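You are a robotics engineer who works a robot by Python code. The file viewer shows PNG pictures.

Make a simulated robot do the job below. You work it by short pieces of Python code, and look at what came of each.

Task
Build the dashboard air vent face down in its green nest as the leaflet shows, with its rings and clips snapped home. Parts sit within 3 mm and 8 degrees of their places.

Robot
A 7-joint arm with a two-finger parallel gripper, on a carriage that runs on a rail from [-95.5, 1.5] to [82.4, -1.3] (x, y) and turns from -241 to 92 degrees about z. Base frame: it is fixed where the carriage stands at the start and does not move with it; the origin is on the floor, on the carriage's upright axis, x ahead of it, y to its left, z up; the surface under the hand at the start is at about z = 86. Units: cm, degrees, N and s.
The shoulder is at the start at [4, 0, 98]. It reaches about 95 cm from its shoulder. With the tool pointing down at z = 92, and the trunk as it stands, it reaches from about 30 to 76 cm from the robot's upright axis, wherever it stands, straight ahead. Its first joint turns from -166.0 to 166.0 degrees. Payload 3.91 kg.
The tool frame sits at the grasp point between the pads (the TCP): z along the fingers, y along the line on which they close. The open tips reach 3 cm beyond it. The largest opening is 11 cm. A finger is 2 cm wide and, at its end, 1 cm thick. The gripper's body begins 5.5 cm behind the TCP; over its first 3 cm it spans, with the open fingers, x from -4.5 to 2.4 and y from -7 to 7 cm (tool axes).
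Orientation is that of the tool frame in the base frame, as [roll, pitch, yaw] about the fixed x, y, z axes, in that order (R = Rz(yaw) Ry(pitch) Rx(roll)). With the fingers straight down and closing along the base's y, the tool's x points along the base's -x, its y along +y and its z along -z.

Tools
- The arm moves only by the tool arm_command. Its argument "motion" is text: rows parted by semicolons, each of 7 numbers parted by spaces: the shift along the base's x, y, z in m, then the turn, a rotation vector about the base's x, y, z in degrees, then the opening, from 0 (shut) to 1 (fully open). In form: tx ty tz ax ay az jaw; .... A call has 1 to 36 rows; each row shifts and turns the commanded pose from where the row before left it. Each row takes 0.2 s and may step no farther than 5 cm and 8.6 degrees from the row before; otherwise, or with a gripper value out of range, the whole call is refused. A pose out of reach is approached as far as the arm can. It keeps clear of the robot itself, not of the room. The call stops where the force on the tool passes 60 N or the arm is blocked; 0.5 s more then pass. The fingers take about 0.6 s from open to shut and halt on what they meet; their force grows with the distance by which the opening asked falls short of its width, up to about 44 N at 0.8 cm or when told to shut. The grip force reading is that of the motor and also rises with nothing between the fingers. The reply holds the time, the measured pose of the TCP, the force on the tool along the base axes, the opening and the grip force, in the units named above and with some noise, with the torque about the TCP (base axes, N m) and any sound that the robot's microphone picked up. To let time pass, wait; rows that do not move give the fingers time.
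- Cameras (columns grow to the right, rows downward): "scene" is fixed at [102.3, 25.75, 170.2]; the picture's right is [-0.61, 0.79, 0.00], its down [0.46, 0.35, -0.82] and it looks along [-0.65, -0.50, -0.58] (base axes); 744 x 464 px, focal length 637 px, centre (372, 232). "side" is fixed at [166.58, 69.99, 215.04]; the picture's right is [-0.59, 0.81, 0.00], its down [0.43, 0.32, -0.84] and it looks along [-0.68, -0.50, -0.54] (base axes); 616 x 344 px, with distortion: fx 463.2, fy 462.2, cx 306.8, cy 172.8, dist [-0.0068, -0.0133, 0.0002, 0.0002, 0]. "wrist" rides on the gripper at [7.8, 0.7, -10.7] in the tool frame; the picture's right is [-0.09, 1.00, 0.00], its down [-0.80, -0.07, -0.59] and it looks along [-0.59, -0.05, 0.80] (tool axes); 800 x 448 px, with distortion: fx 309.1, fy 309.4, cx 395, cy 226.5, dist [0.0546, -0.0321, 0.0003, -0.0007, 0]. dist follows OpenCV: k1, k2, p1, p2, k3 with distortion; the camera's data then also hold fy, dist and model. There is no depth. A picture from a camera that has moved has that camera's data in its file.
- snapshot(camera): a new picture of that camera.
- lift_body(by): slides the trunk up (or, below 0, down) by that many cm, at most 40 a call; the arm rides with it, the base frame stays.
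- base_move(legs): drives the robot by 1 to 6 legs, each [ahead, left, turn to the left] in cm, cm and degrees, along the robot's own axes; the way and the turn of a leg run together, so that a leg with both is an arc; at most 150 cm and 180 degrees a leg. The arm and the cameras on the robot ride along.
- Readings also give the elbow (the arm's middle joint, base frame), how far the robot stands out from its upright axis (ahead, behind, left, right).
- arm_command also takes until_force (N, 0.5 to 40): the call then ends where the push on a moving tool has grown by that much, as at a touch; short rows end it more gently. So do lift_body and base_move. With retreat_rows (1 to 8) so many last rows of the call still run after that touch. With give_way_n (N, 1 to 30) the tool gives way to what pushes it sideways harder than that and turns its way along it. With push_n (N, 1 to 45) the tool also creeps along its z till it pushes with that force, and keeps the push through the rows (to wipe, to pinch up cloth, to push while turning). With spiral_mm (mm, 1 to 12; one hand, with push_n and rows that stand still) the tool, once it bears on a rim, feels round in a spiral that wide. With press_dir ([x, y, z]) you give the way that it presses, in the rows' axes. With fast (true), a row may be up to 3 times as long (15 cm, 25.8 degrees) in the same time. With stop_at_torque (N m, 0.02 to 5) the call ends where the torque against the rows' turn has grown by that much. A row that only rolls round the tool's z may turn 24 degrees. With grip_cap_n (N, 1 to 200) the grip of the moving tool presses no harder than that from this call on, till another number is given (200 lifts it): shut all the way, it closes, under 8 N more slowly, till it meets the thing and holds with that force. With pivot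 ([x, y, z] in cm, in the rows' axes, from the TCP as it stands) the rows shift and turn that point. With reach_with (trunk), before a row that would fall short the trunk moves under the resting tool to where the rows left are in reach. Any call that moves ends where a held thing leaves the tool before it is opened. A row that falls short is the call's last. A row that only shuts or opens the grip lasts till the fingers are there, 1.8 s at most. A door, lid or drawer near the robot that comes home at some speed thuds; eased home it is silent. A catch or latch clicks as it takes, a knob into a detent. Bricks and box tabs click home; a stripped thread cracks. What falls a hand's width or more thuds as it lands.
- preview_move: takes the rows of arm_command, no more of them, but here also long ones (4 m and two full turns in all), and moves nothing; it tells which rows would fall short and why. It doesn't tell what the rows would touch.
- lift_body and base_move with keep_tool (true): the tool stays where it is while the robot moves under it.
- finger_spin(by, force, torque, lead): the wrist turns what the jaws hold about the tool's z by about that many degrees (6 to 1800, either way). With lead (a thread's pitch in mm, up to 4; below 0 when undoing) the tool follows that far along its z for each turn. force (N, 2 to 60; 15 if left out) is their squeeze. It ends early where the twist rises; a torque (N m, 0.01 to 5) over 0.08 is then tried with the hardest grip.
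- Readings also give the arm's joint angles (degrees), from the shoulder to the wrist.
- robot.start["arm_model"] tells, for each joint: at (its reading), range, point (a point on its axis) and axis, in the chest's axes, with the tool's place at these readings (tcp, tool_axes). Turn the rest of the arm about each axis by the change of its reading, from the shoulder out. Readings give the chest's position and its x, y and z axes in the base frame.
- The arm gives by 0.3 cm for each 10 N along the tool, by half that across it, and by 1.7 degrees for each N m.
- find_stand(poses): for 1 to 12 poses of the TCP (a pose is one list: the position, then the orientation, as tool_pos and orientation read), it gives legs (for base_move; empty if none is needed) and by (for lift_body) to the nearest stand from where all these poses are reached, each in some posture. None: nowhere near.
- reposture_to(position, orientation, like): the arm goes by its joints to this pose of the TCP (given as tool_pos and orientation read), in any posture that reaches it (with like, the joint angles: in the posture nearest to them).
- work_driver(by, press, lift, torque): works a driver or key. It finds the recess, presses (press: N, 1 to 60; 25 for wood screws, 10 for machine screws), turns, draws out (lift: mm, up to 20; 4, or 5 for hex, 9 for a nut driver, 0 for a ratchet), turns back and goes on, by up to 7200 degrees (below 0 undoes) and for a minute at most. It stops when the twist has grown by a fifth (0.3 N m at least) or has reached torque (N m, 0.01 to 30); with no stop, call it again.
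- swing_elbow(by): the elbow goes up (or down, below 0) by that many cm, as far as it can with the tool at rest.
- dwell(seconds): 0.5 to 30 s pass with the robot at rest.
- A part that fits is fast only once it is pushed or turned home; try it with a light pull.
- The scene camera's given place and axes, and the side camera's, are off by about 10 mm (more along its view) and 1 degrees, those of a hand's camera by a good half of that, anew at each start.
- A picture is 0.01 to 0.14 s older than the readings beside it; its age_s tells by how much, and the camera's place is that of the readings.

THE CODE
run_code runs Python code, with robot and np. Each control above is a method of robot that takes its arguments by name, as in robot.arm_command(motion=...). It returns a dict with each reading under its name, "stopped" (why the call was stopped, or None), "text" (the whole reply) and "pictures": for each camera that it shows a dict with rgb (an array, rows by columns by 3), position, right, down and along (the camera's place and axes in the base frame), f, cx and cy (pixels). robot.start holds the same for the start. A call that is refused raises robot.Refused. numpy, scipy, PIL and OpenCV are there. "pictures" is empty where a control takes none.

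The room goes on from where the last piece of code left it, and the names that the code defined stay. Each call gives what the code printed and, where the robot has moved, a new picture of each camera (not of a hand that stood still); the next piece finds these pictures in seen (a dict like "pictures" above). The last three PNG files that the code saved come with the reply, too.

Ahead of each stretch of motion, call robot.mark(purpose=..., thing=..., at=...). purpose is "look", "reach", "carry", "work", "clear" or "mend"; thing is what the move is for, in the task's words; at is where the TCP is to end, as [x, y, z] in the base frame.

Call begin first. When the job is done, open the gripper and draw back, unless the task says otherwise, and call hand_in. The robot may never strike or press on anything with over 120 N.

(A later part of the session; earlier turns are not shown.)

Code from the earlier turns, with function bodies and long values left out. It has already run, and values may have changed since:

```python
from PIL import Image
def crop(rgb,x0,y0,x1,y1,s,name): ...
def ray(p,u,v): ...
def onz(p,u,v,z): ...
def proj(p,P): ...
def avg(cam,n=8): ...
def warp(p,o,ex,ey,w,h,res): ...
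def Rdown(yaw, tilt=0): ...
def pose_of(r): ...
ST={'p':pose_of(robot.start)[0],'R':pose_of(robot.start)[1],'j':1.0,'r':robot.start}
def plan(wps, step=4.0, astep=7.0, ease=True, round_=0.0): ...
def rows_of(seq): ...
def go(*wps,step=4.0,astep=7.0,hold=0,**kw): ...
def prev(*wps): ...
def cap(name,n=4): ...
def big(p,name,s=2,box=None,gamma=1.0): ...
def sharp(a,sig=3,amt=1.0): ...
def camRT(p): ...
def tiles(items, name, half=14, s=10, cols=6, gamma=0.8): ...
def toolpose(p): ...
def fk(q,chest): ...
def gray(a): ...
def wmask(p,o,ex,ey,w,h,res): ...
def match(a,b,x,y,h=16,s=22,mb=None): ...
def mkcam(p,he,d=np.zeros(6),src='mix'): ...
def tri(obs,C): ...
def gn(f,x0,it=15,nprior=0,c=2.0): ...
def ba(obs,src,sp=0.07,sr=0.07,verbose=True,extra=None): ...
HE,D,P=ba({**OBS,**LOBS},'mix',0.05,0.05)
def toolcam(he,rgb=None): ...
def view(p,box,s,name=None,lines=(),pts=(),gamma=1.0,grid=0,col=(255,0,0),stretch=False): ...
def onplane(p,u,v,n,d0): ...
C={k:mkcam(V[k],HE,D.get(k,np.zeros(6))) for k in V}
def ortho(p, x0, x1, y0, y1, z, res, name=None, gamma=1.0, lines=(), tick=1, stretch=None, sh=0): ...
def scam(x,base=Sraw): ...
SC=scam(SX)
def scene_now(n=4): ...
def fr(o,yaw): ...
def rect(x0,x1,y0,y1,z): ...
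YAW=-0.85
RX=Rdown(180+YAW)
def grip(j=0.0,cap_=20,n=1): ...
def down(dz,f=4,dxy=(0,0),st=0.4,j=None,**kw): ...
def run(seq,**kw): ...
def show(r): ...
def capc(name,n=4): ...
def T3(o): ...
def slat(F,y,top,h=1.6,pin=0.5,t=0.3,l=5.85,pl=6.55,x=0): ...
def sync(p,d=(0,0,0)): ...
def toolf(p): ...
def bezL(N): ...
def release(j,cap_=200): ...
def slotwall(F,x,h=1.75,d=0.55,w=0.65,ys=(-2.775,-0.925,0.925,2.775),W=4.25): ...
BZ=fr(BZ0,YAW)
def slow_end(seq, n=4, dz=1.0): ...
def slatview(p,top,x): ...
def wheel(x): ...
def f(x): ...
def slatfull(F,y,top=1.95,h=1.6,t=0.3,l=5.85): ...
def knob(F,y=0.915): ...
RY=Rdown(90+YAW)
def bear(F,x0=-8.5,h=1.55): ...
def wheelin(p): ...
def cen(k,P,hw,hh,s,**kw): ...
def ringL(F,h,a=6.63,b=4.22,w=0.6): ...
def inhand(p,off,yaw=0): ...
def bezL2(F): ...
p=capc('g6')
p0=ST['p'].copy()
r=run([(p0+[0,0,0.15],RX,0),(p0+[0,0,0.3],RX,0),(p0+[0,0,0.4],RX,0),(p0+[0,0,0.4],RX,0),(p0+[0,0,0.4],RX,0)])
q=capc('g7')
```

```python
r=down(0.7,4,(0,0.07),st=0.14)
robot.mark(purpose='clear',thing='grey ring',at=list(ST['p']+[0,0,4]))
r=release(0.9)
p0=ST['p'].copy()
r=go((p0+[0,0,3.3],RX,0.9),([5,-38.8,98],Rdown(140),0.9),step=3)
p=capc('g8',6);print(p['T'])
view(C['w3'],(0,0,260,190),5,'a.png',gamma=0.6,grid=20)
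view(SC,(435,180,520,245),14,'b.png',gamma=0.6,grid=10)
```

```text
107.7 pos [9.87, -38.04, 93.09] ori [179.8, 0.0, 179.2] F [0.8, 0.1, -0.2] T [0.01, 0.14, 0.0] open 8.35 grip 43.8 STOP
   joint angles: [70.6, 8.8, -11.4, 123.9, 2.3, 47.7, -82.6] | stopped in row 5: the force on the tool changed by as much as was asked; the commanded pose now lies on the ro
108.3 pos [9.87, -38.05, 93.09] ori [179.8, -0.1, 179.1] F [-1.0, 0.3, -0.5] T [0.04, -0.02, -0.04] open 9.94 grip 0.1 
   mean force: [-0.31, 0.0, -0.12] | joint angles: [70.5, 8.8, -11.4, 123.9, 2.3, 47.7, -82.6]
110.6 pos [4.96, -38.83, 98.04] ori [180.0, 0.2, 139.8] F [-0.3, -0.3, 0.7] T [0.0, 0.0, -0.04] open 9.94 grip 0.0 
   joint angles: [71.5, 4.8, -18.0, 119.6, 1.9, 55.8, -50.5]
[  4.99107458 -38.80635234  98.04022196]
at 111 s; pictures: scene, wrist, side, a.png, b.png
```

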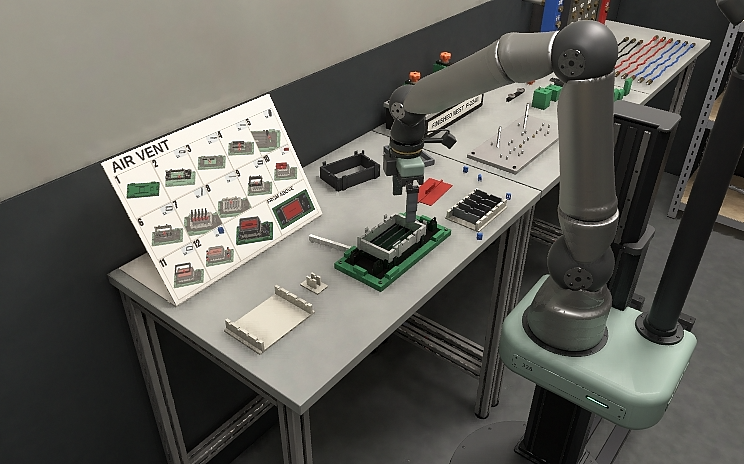

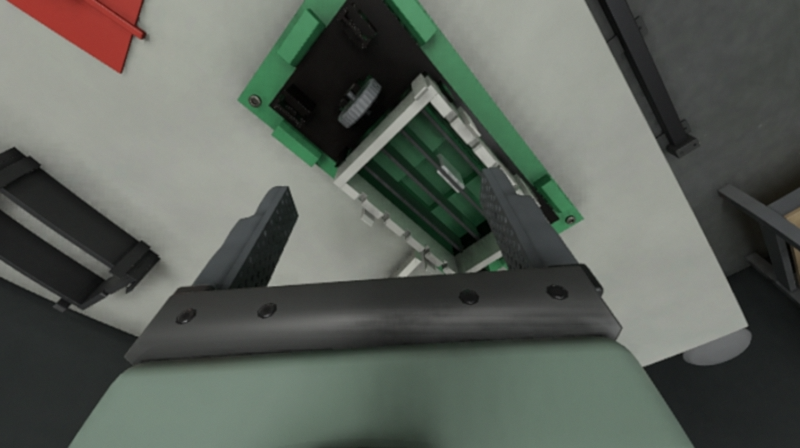

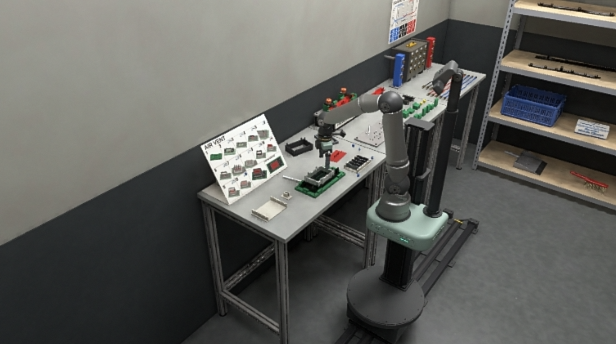

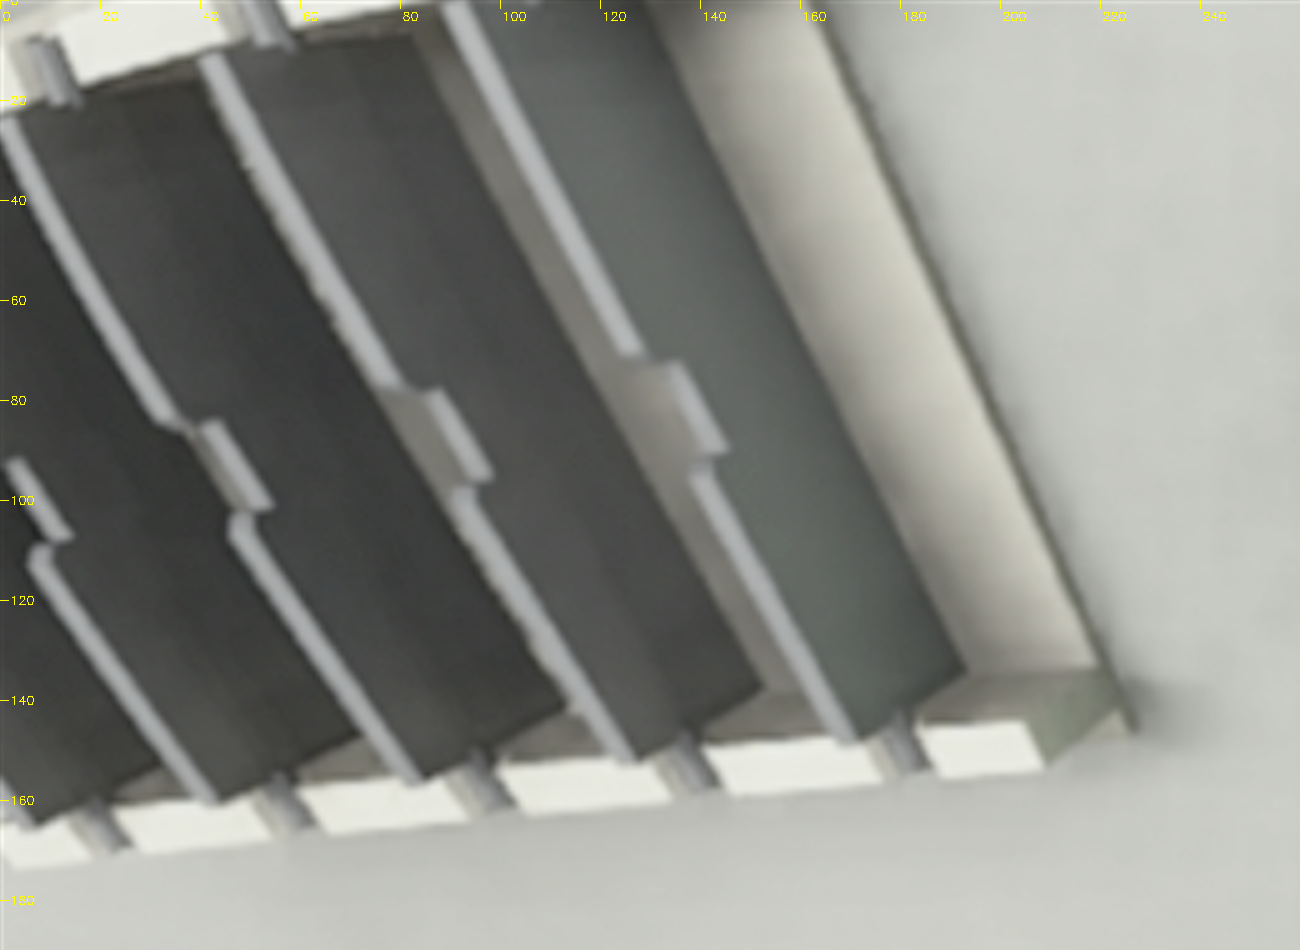

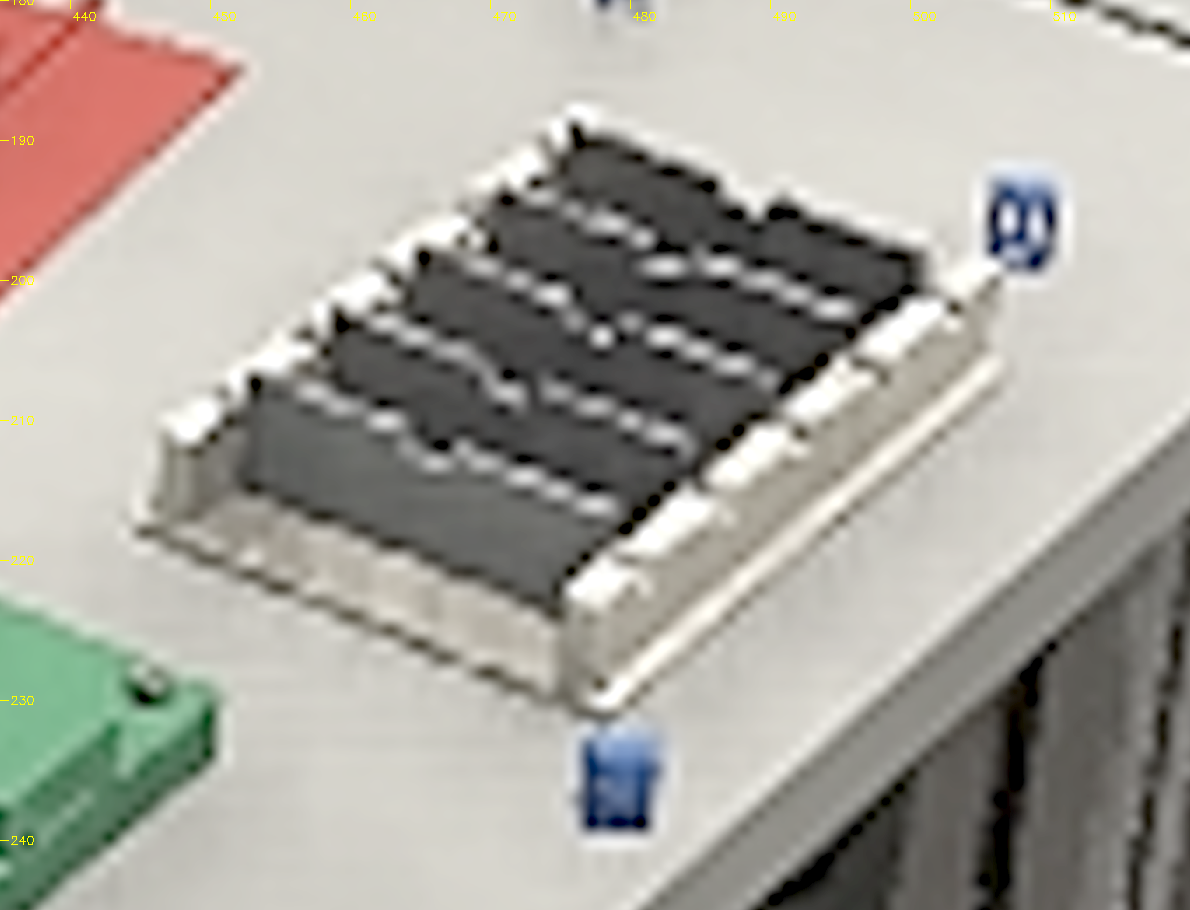

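```python
for n,o in {'in':{'w3':(205,144.3),'nest':(129.6,93.7),'w0':(432,83)},'out':{'w3':(209,153.7),'nest':(132,103),'w0':(425,83)}}.items():
    P,e=T3(o);print(n,P.round(2),round(e,1))
print(onz(C['w0'],502.5,76,88.0).round(2),onz(C['w0'],509.5,75.5,88.0).round(2))
def vane(F,x,top,h=1.9,pin=0.6,t=0.25,l=3.45,pl=4.15,y=0,nw=0.5,nd=0.45):
    return [F(rect(x-t/2,x+t/2,y-l,y-nw,top)),F(rect(x-t/2,x+t/2,y+nw,y+l,top)),F(rect(x-t/2,x+t/2,y-nw,y+nw,top-nd)),F(rect(x-0.2,x+0.2,y-pl,y-l,top-pin)),F(rect(x-0.2,x+0.2,y+l,y+pl,top-pin)),F([(x+t/2,y-l,top),(x+t/2,y-l,top-h),(x+t/2,y+l,top-h),(x+t/2,y+l,top)])]
A=T3({'w3':(205,144.3),'nest':(129.6,93.7),'w0':(432,83)})[0]
VK=fr([A[0]-6.0+0.05,A[1]+3.6+0.09,86],YAW);print(VK([0,0,0]));hr=A[2]-86
L=sum([vane(VK,x,hr+0.45) for x in(-4.8,-2.4,0,2.4,4.8)],[])+[VK(rect(-6,6,-4.2,-3.6,hr)),VK(rect(-6,6,3.6,4.2,hr))]
view(C['w3'],(0,0,260,190),5,'a.png',gamma=0.6,grid=20,lines=L)
Image.fromarray(np.hstack([view(C['w0'],(415,0,525,95),7,gamma=0.6,grid=20,lines=L),view(SC,(440,182,512,234),665/52,gamma=0.6,lines=L)])).save('b.png')
```

```text
in [ -8.91 -35.26  88.19] 0.9
out [ -9.01 -35.9   88.21] 0.8
[ -8.84 -27.99  88.  ] [ -8.81 -27.28  88.  ]
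[-14.86076625 -31.57191026  86.        ]
at 111 s; pictures: a.png, b.png
```

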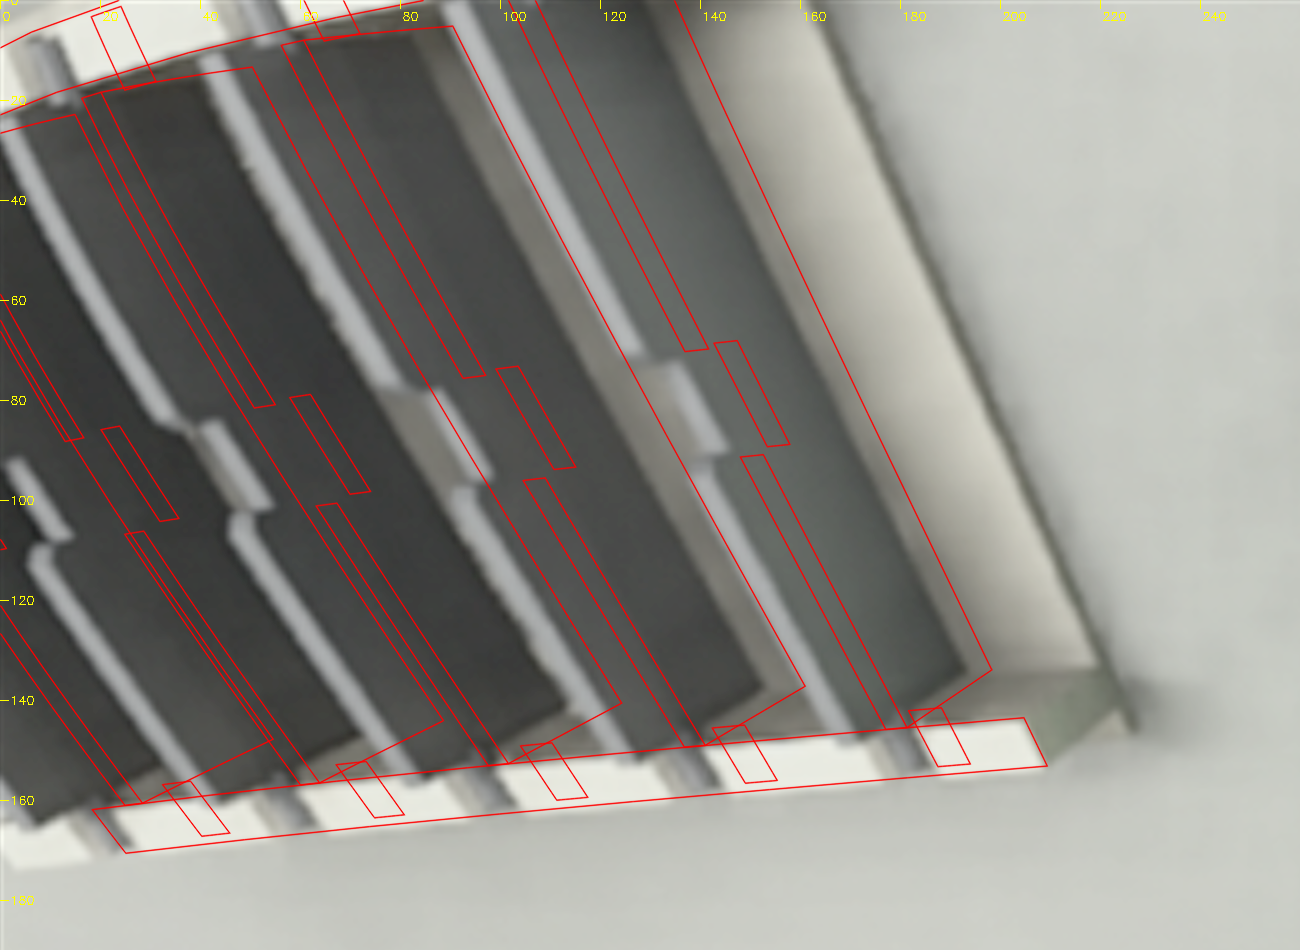

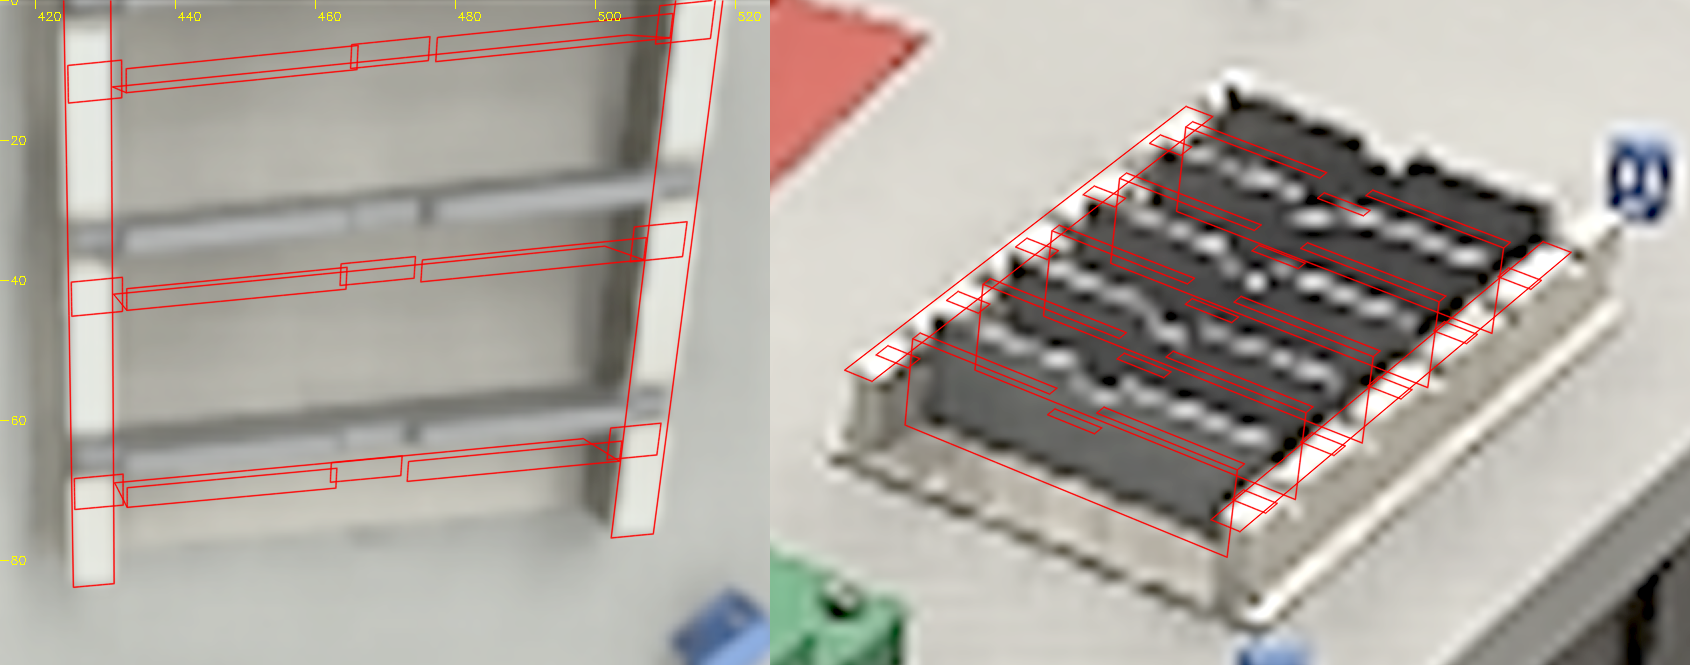

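```python
tcg=toolcam(HE)
for u,v in[(468,102.3),(467.5,115.3),(465.5,154.3),(465,165.3),(463.5,197.8),(463,209),(462,233),(461.5,240.5),(460,264)]:print(onz(tcg,u,v,1.25).round(2),end=' ')
print()
VK=fr([-15.8,-31.56,86],YAW);g=VK([5.2,0,0])
robot.mark(purpose='reach',thing='vane 1',at=[g[0],g[1],91.0])
seq=plan([([g[0]+1.5,g[1]-0.8,96],RY,0.16),([g[0],g[1],94.8],RY,0.15)])
r=run(slow_end(seq,4,1.8))
p=capc('v1a');print(p['T'])
def vane(F,x,top,h=1.9,pin=0.75,t=0.25,l=3.45,pl=4.15,y=0,nw=0.45,nd=0.45):
    return [F(rect(x-t/2,x+t/2,y-l,y-nw,top)),F(rect(x-t/2,x+t/2,y+nw,y+l,top)),F(rect(x-0.2,x+0.2,y-pl,y-l,top-pin)),F(rect(x-0.2,x+0.2,y+l,y+pl,top-pin))]
L=sum([vane(VK,x,2.8) for x in(-5.2,-2.6,0,2.6,5.2)],[])+[VK(rect(-6.9,6.9,-4.2,-3.6,2.2)),VK(rect(-6.9,6.9,3.6,4.2,2.2))]
view(p,(120,80,440,260),4.5,'a.png',gamma=0.7,grid=20,lines=L)
```

```text
[4.76 3.88 1.25] [4.25 3.88 1.25] [2.56 3.88 1.25] [2.04 3.88 1.25] [0.32 3.87 1.25] [-0.33  3.87  1.25] [-1.84  3.87  1.25] [-2.34  3.86  1.25] [-4.06  3.83  1.25] 
113.6 pos [-10.72, -31.58, 92.97] ori [179.8, -0.1, 89.3] F [1.1, -0.6, -0.4] T [0.02, -0.02, -0.01] open 1.73 grip 0.1 
   joint angles: [83.1, 4.4, -33.0, 130.1, 3.5, 46.4, -27.7]
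[-10.73060162 -31.65020949  92.99254464]
at 114 s; pictures: scene, wrist, side, a.png
```

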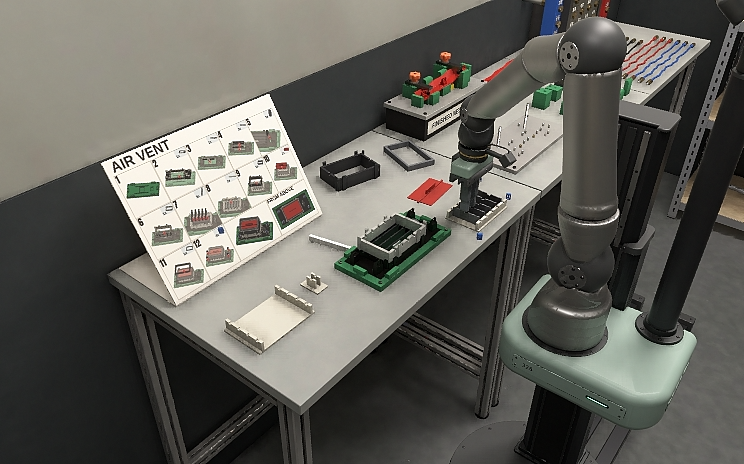

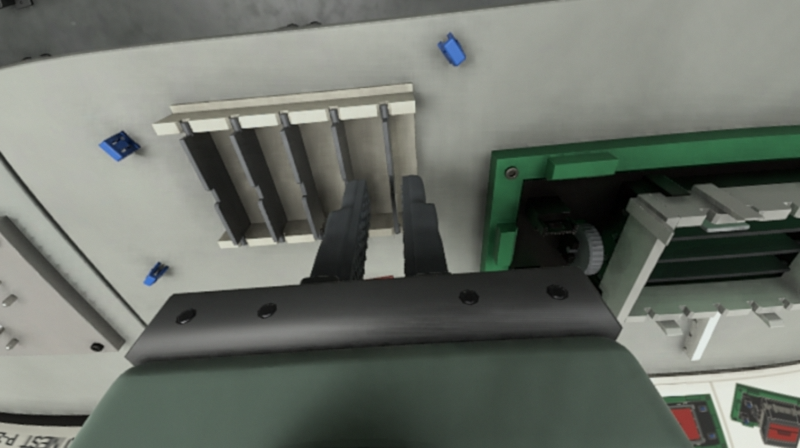

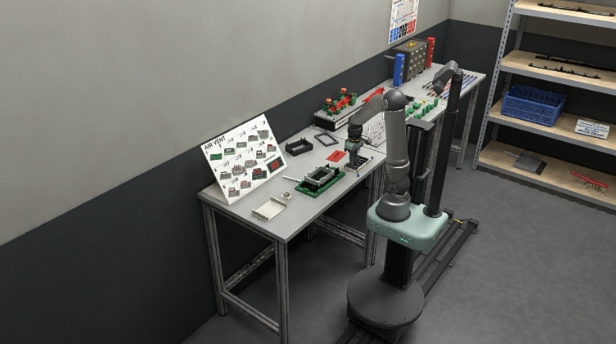

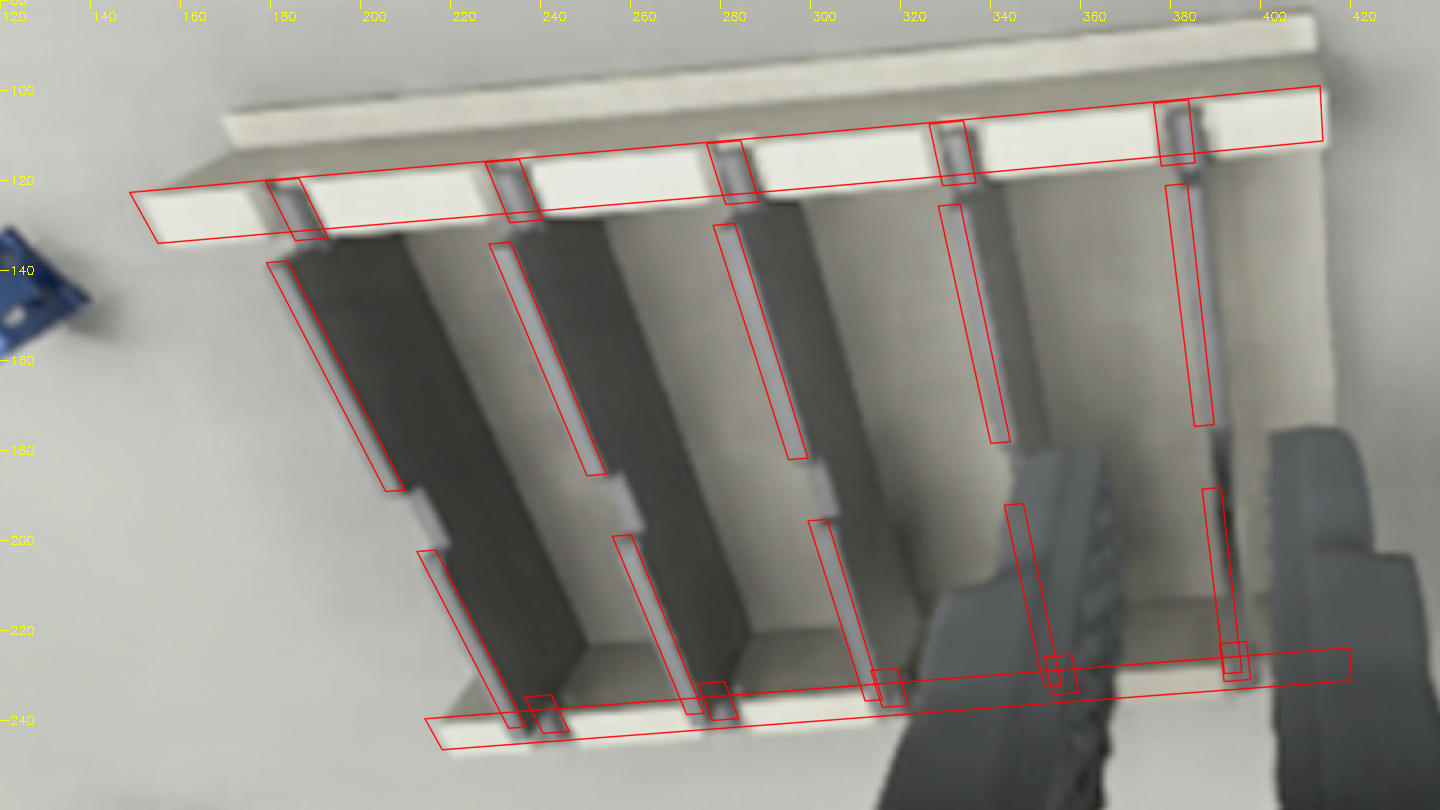

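```python
VK=fr([-15.76,-31.62,86],YAW)
ST['p']=ST['p']+[-0.08,0.02,0]
g=VK([5.24,0,0])
r=run([(np.array([g[0],g[1],z]),RY,0.15) for z in(92.2,91.4,90.95,90.75)])
r=grip(0.0,15)
p=capc('v1c');print(p['T'])
def toolY(p):return lambda L:p['TR'].apply(np.array(L,float)[:,[1,0,2]]*[1,1,-1])+p['T']   # base-like axes for heading 90
RT=4.25  # ring top above bezel face
def ringtop(F):
    o=[]
    xs=[-6.6]+[x+s*0.31 for x in(-4.4,-2.2,0,2.2,4.4) for s in(-1,1)]+[6.6]
    for i in range(0,12,2):
        for a,b in((3.6,4.2),(-4.2,-3.6)):o.append(F(rect(xs[i],xs[i+1],a,b,RT)))
    return o
def vaneview(p,top,x=0,y=0,name='a.png'):
    L=ringtop(BZ)+vane(toolY(p),x,-top,y=y)
    Image.fromarray(np.hstack([view(p,(325,80,435,165),6.5,gamma=0.7,grid=20),view(p,(325,80,435,165),6.5,gamma=0.7,grid=20,lines=L)])).save(name)
def carry_vane(i,xl,dx=0,dy=0):
    g0=ST['p'].copy();t=BZ([xl,0,0])+[dx,dy,0]
    robot.mark(purpose='carry',thing='vane %d into the grey ring'%i,at=[t[0],t[1],94.05])
    seq=plan([(g0+[0,0,2.8],RY,0),(g0+[3,-1,6.3],RY,0),([t[0]-2.5,t[1]+0.6,97.6],RY,0),([t[0],t[1],97.2],RY,0)],step=3.2)
    r=run(slow_end(seq,5,1.45));p=capc('v%dd'%i);print(p['T'],t);return p
top=p['T'][2]-88.8;print(top)
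p=carry_vane(1,4.4);vaneview(p,top)
```

```text
114.7 pos [-10.51, -31.79, 90.72] ori [179.8, -0.1, 89.2] F [0.5, 0.5, -0.4] T [0.02, -0.01, 0.02] open 1.73 grip 0.0 
   joint angles: [83.5, 7.3, -32.7, 131.6, 6.1, 42.4, -29.8]
115.9 pos [-10.51, -31.79, 90.72] ori [179.8, -0.1, 89.2] F [0.1, 0.8, 0.3] T [0.03, 0.0, 0.0] open 0.21 grip 19.4 
   mean force: [-0.28, 0.06, -0.06] | joint angles: [83.5, 7.3, -32.7, 131.6, 6.1, 42.4, -29.8]
[-10.47048602 -31.75738993  90.68379558]
1.8837955784700284
119.9 pos [14.31, -38.11, 95.59] ori [179.8, -0.1, 89.2] F [0.1, 0.5, -0.5] T [-0.02, 0.01, 0.0] open 0.21 grip 19.9 
   joint angles: [60.0, 7.8, -16.0, 120.3, 2.9, 52.2, 13.1]
[ 14.33088628 -38.14425537  95.53281247] [ 14.35951582 -38.06527292  87.4       ]
at 120 s; pictures: scene, wrist, side, a.png
```

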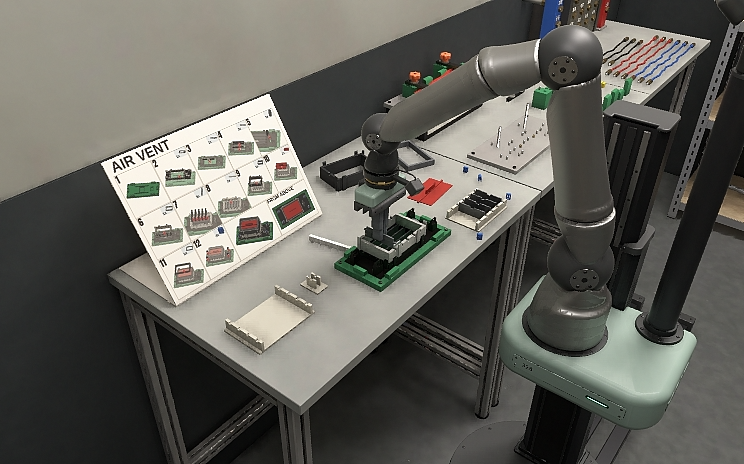

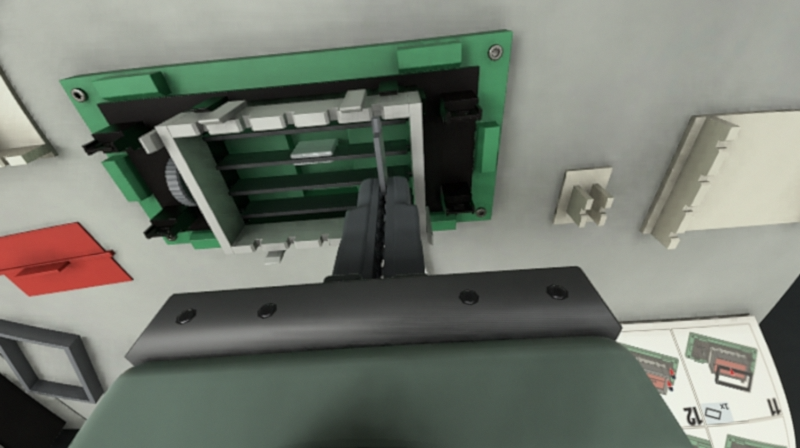

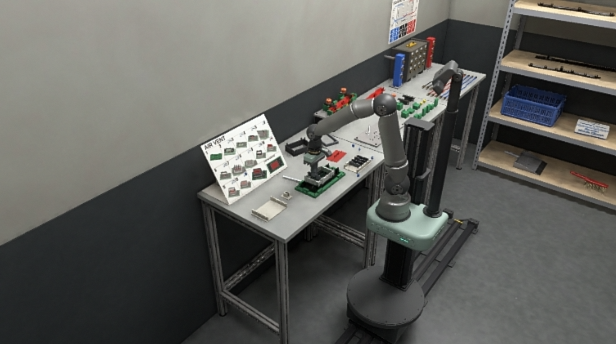

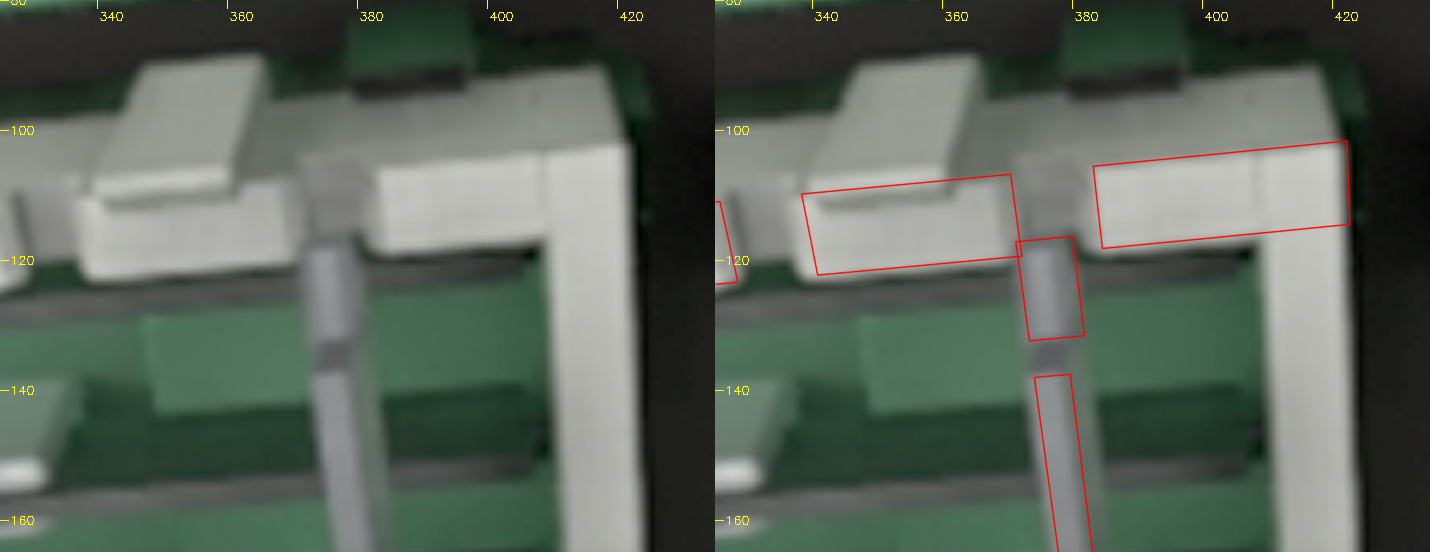

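```python
r=down(2.2,2.5,(0.0,0.04),st=0.22)
p=capc('v1e');print(p['T'],ST['p']);vaneview(p,top)
```

```text
121.3 pos [14.39, -38.05, 94.98] ori [179.8, -0.2, 89.2] F [-0.2, -0.6, -0.5] T [-0.02, 0.01, 0.01] open 0.21 grip 19.8 STOP
   joint angles: [60.0, 8.1, -16.1, 120.9, 3.1, 51.4, 12.9] | stopped in row 5: the force on the tool changed by as much as was asked; the commanded pose now lies on the ro
[ 14.36314274 -38.05704653  95.01704463] [ 14.35951582 -38.02527292  94.98      ]
at 121 s; pictures: scene, wrist, side, a.png
```

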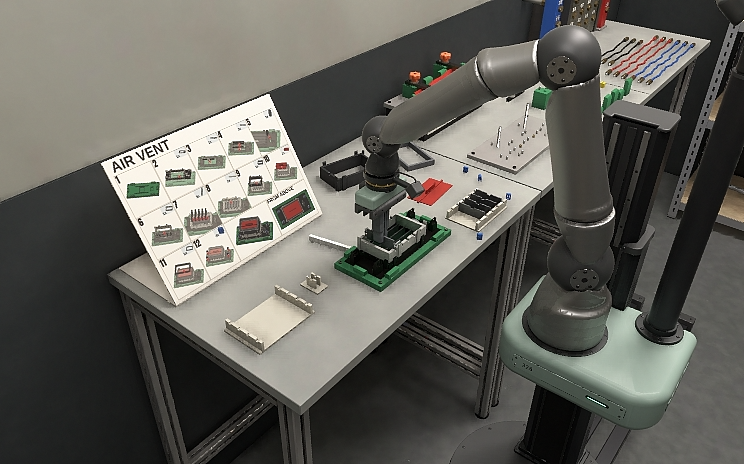

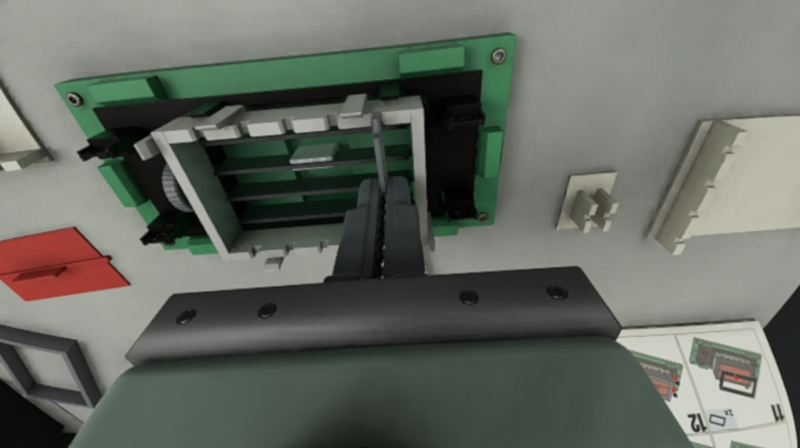

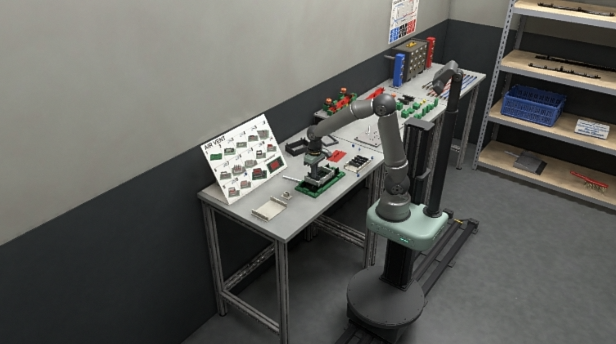

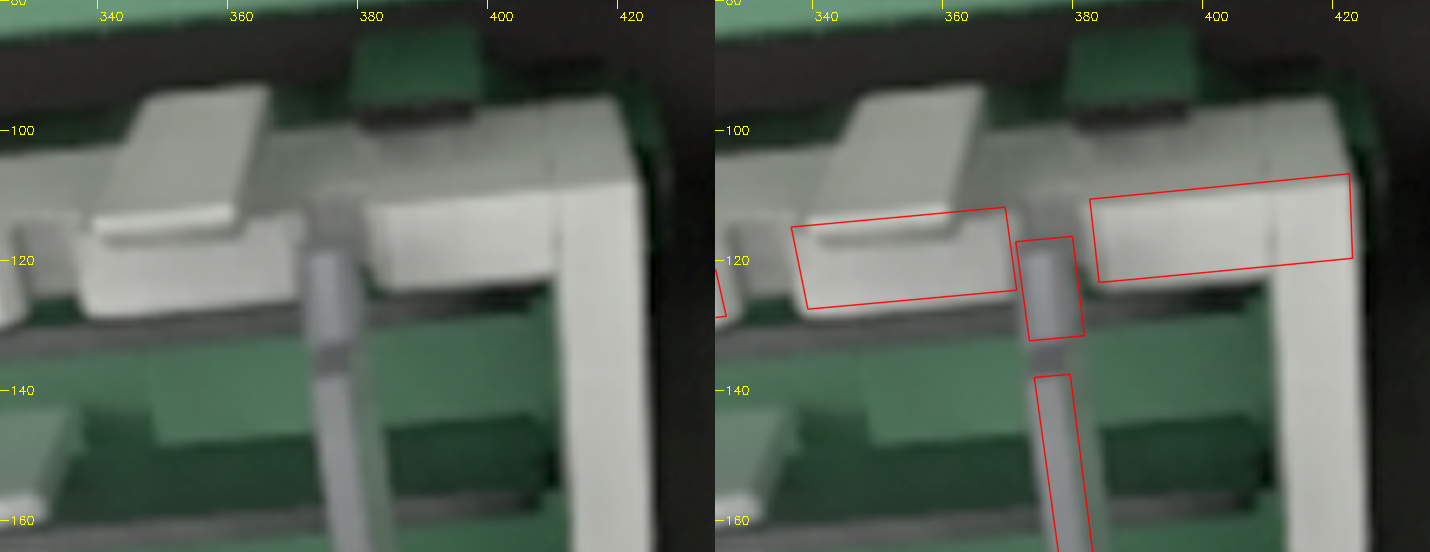

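```python
p0=ST['p'].copy();d=np.array([-0.02,-0.14,0])
seq=[(p0+d+[0,0,0.08],RY,0),(p0+d,RY,0)]+[(p0+d-[0,0,0.2*i],RY,0) for i in range(1,8)]
r=run(seq,until_force=2.5)
p=capc('v1f');print(p['T'],ST['p']);vaneview(p,top)
```

```text
123.5 pos [14.38, -38.28, 94.13] ori [179.8, -0.1, 89.2] F [0.5, 0.6, 0.2] T [0.03, 0.04, 0.02] open 0.21 grip 19.7 STOP
   joint angles: [60.0, 9.2, -16.1, 121.2, 3.5, 50.0, 12.5] | stopped in row 9: the force on the tool changed by as much as was asked; the commanded pose now lies on the ro
[ 14.33860997 -38.30725727  94.18135493] [ 14.33951582 -38.16527292  94.13      ]
at 124 s; pictures: scene, wrist, side, a.png
```

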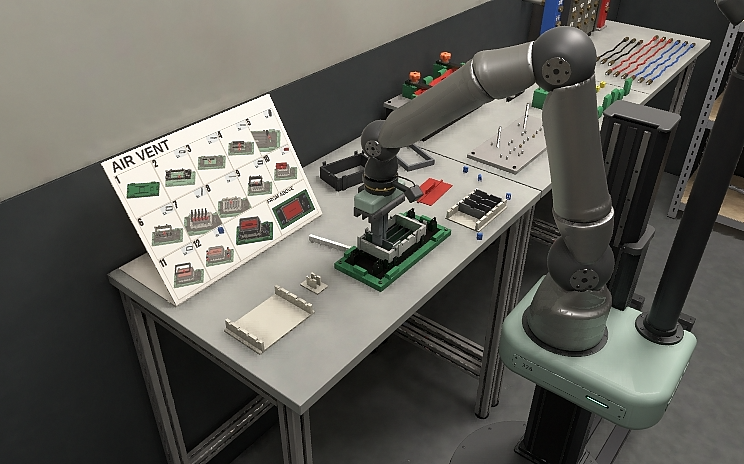

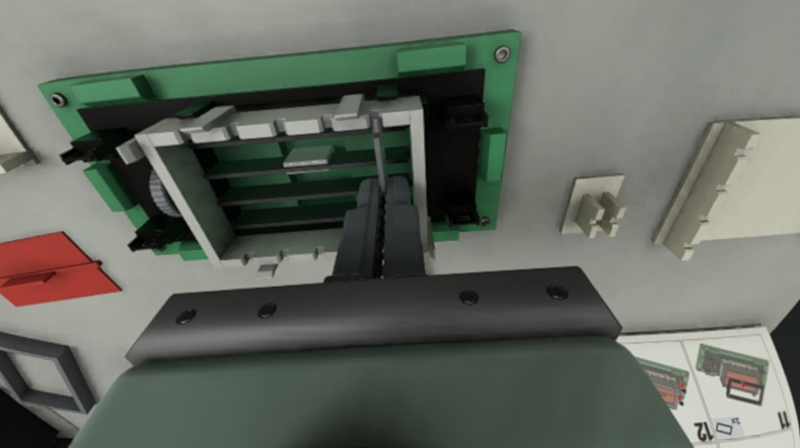

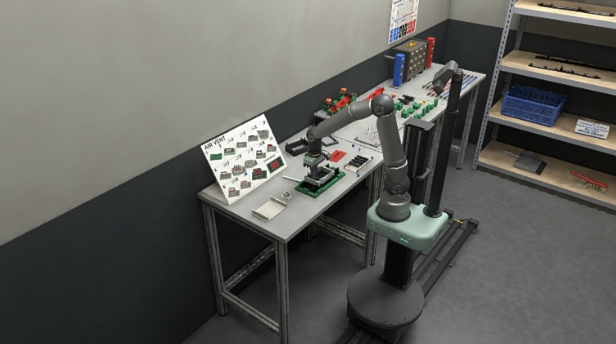

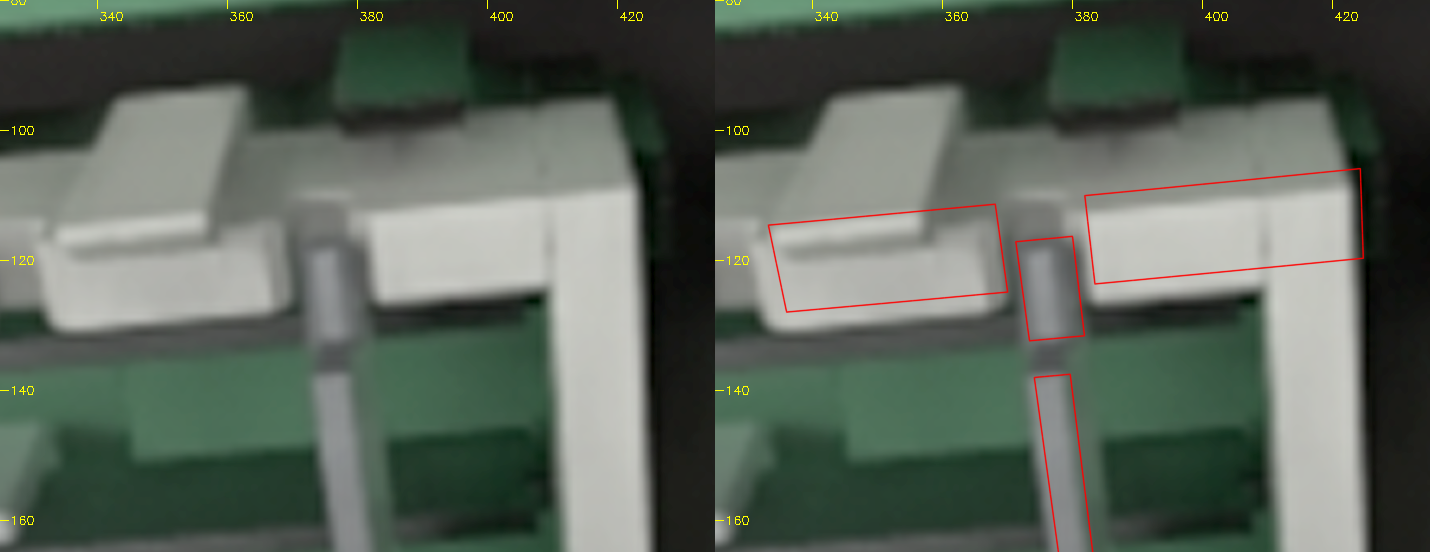

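```python
robot.mark(purpose='clear',thing='vane 1',at=list(ST['p']+[0,0,3]))
r=release(0.11)
p=capc('v1g');vaneview(p,top,name='b.png')
def fetch_vane(i,xr):
    g=VK([xr,0,0]);p0=ST['p'].copy()
    robot.mark(purpose='reach',thing='vane %d'%i,at=[g[0],g[1],90.75])
    seq=plan([(p0+[0,0,2.0],RY,0.11),(p0+[-2.5,0.6,3.0],RY,0.15),([g[0]+3,g[1]-0.8,96],RY,0.15),([g[0],g[1],93.5],RY,0.15)])
    r=run(slow_end(seq,5,2.75));p=capc('v%da'%i);print(p['T'],g);return p
p=fetch_vane(2,2.62)
L=sum([vane(VK,x,2.8) for x in(-5.24,-2.62,0,2.62)],[])
view(p,(300,90,430,200),5,'a.png',gamma=0.7,grid=20,lines=L)
```

```text
124.2 pos [14.36, -38.26, 94.14] ori [179.9, -0.1, 89.2] F [-1.8, -1.3, 2.0] T [-0.02, 0.0, -0.04] open 1.19 grip 0.0 
   mean force: [-0.49, 0.06, 0.27] | joint angles: [60.0, 9.1, -16.1, 121.3, 3.4, 50.0, 12.7]
127.6 pos [-13.11, -31.72, 90.94] ori [179.9, -0.1, 89.2] F [0.1, 0.3, 0.3] T [0.02, -0.04, 0.01] open 1.69 grip 0.0 
   joint angles: [82.7, 9.5, -38.2, 129.5, 8.7, 43.3, -36.1]
[-13.06681924 -31.78360466  90.86178993] [-13.14028831 -31.65886706  86.        ]
at 128 s; pictures: scene, wrist, side, b.png, a.png
```

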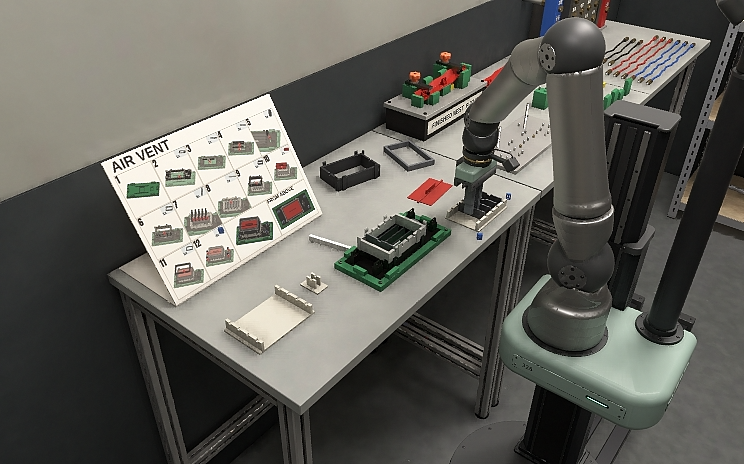

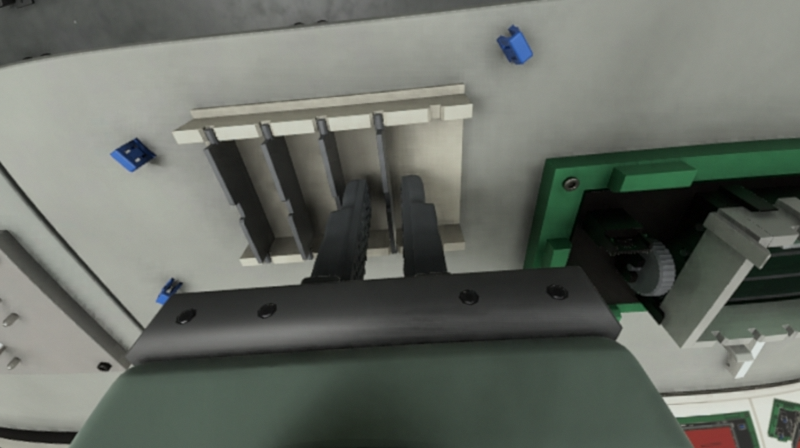

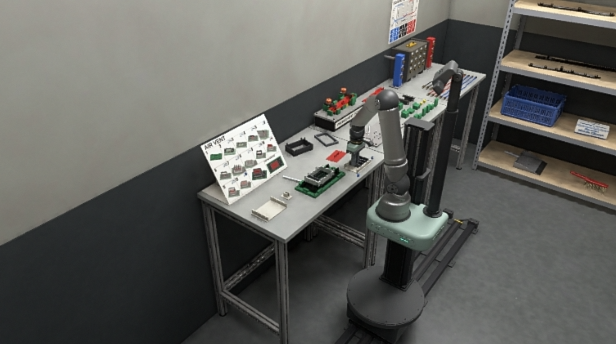

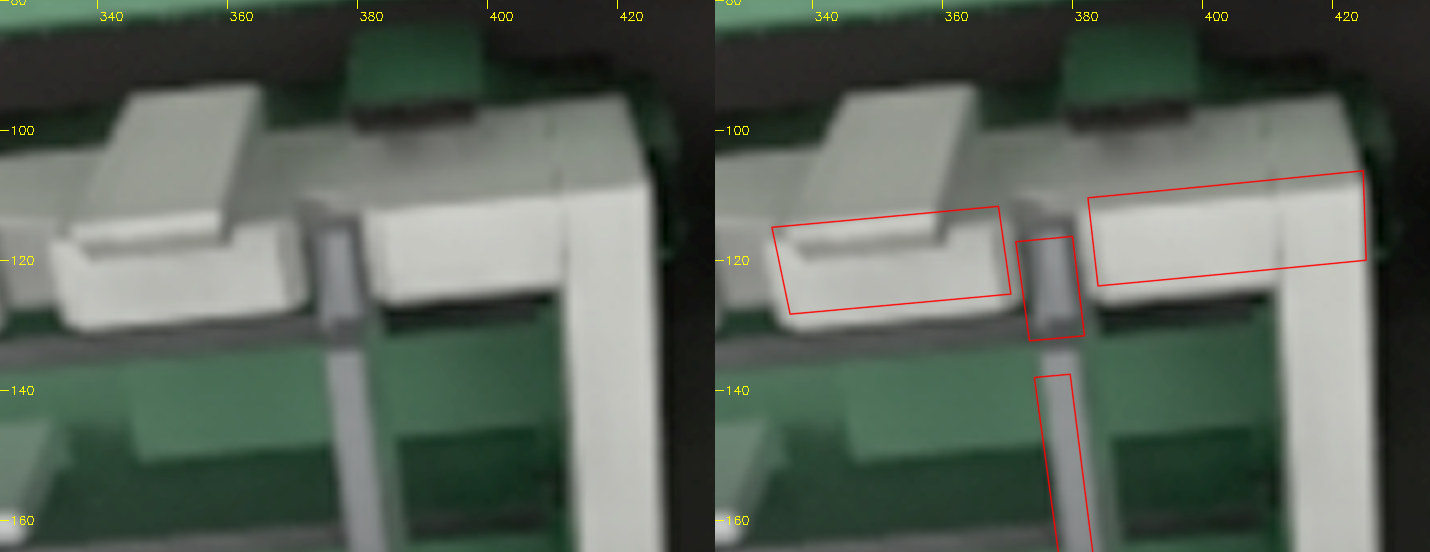

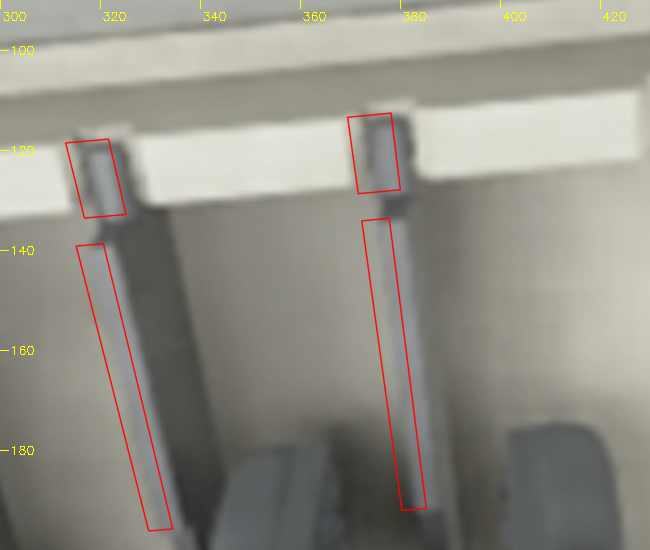

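```python
BZ0=np.array([9.93,-38.07,87.4]);BZ=fr(BZ0,YAW);RT=4.3
r=grip(0.0,15);top=p['T'][2]-88.8
p=carry_vane(2,2.2,0,-0.03);vaneview(p,top,y=0.09)
```

```text
128.5 pos [-13.05, -31.65, 90.9] ori [179.8, -0.1, 89.2] F [2.3, 1.2, 0.9] T [0.01, -0.09, -0.03] open 0.22 grip 27.6 
   mean force: [0.72, -0.07, 0.39] | joint angles: [82.7, 9.4, -38.2, 129.6, 8.8, 43.4, -36.2]
132.4 pos [12.05, -37.98, 95.91] ori [179.9, -0.1, 89.2] F [-0.2, 0.7, -0.1] T [-0.02, 0.01, -0.01] open 0.24 grip 13.8 
   joint angles: [57.8, 6.9, -21.6, 121.0, 3.3, 52.5, 9.6]
[ 12.05582289 -38.03438268  95.91977648] [ 12.12975791 -38.13263646  87.4       ]
at 132 s; pictures: scene, wrist, side, a.png
```

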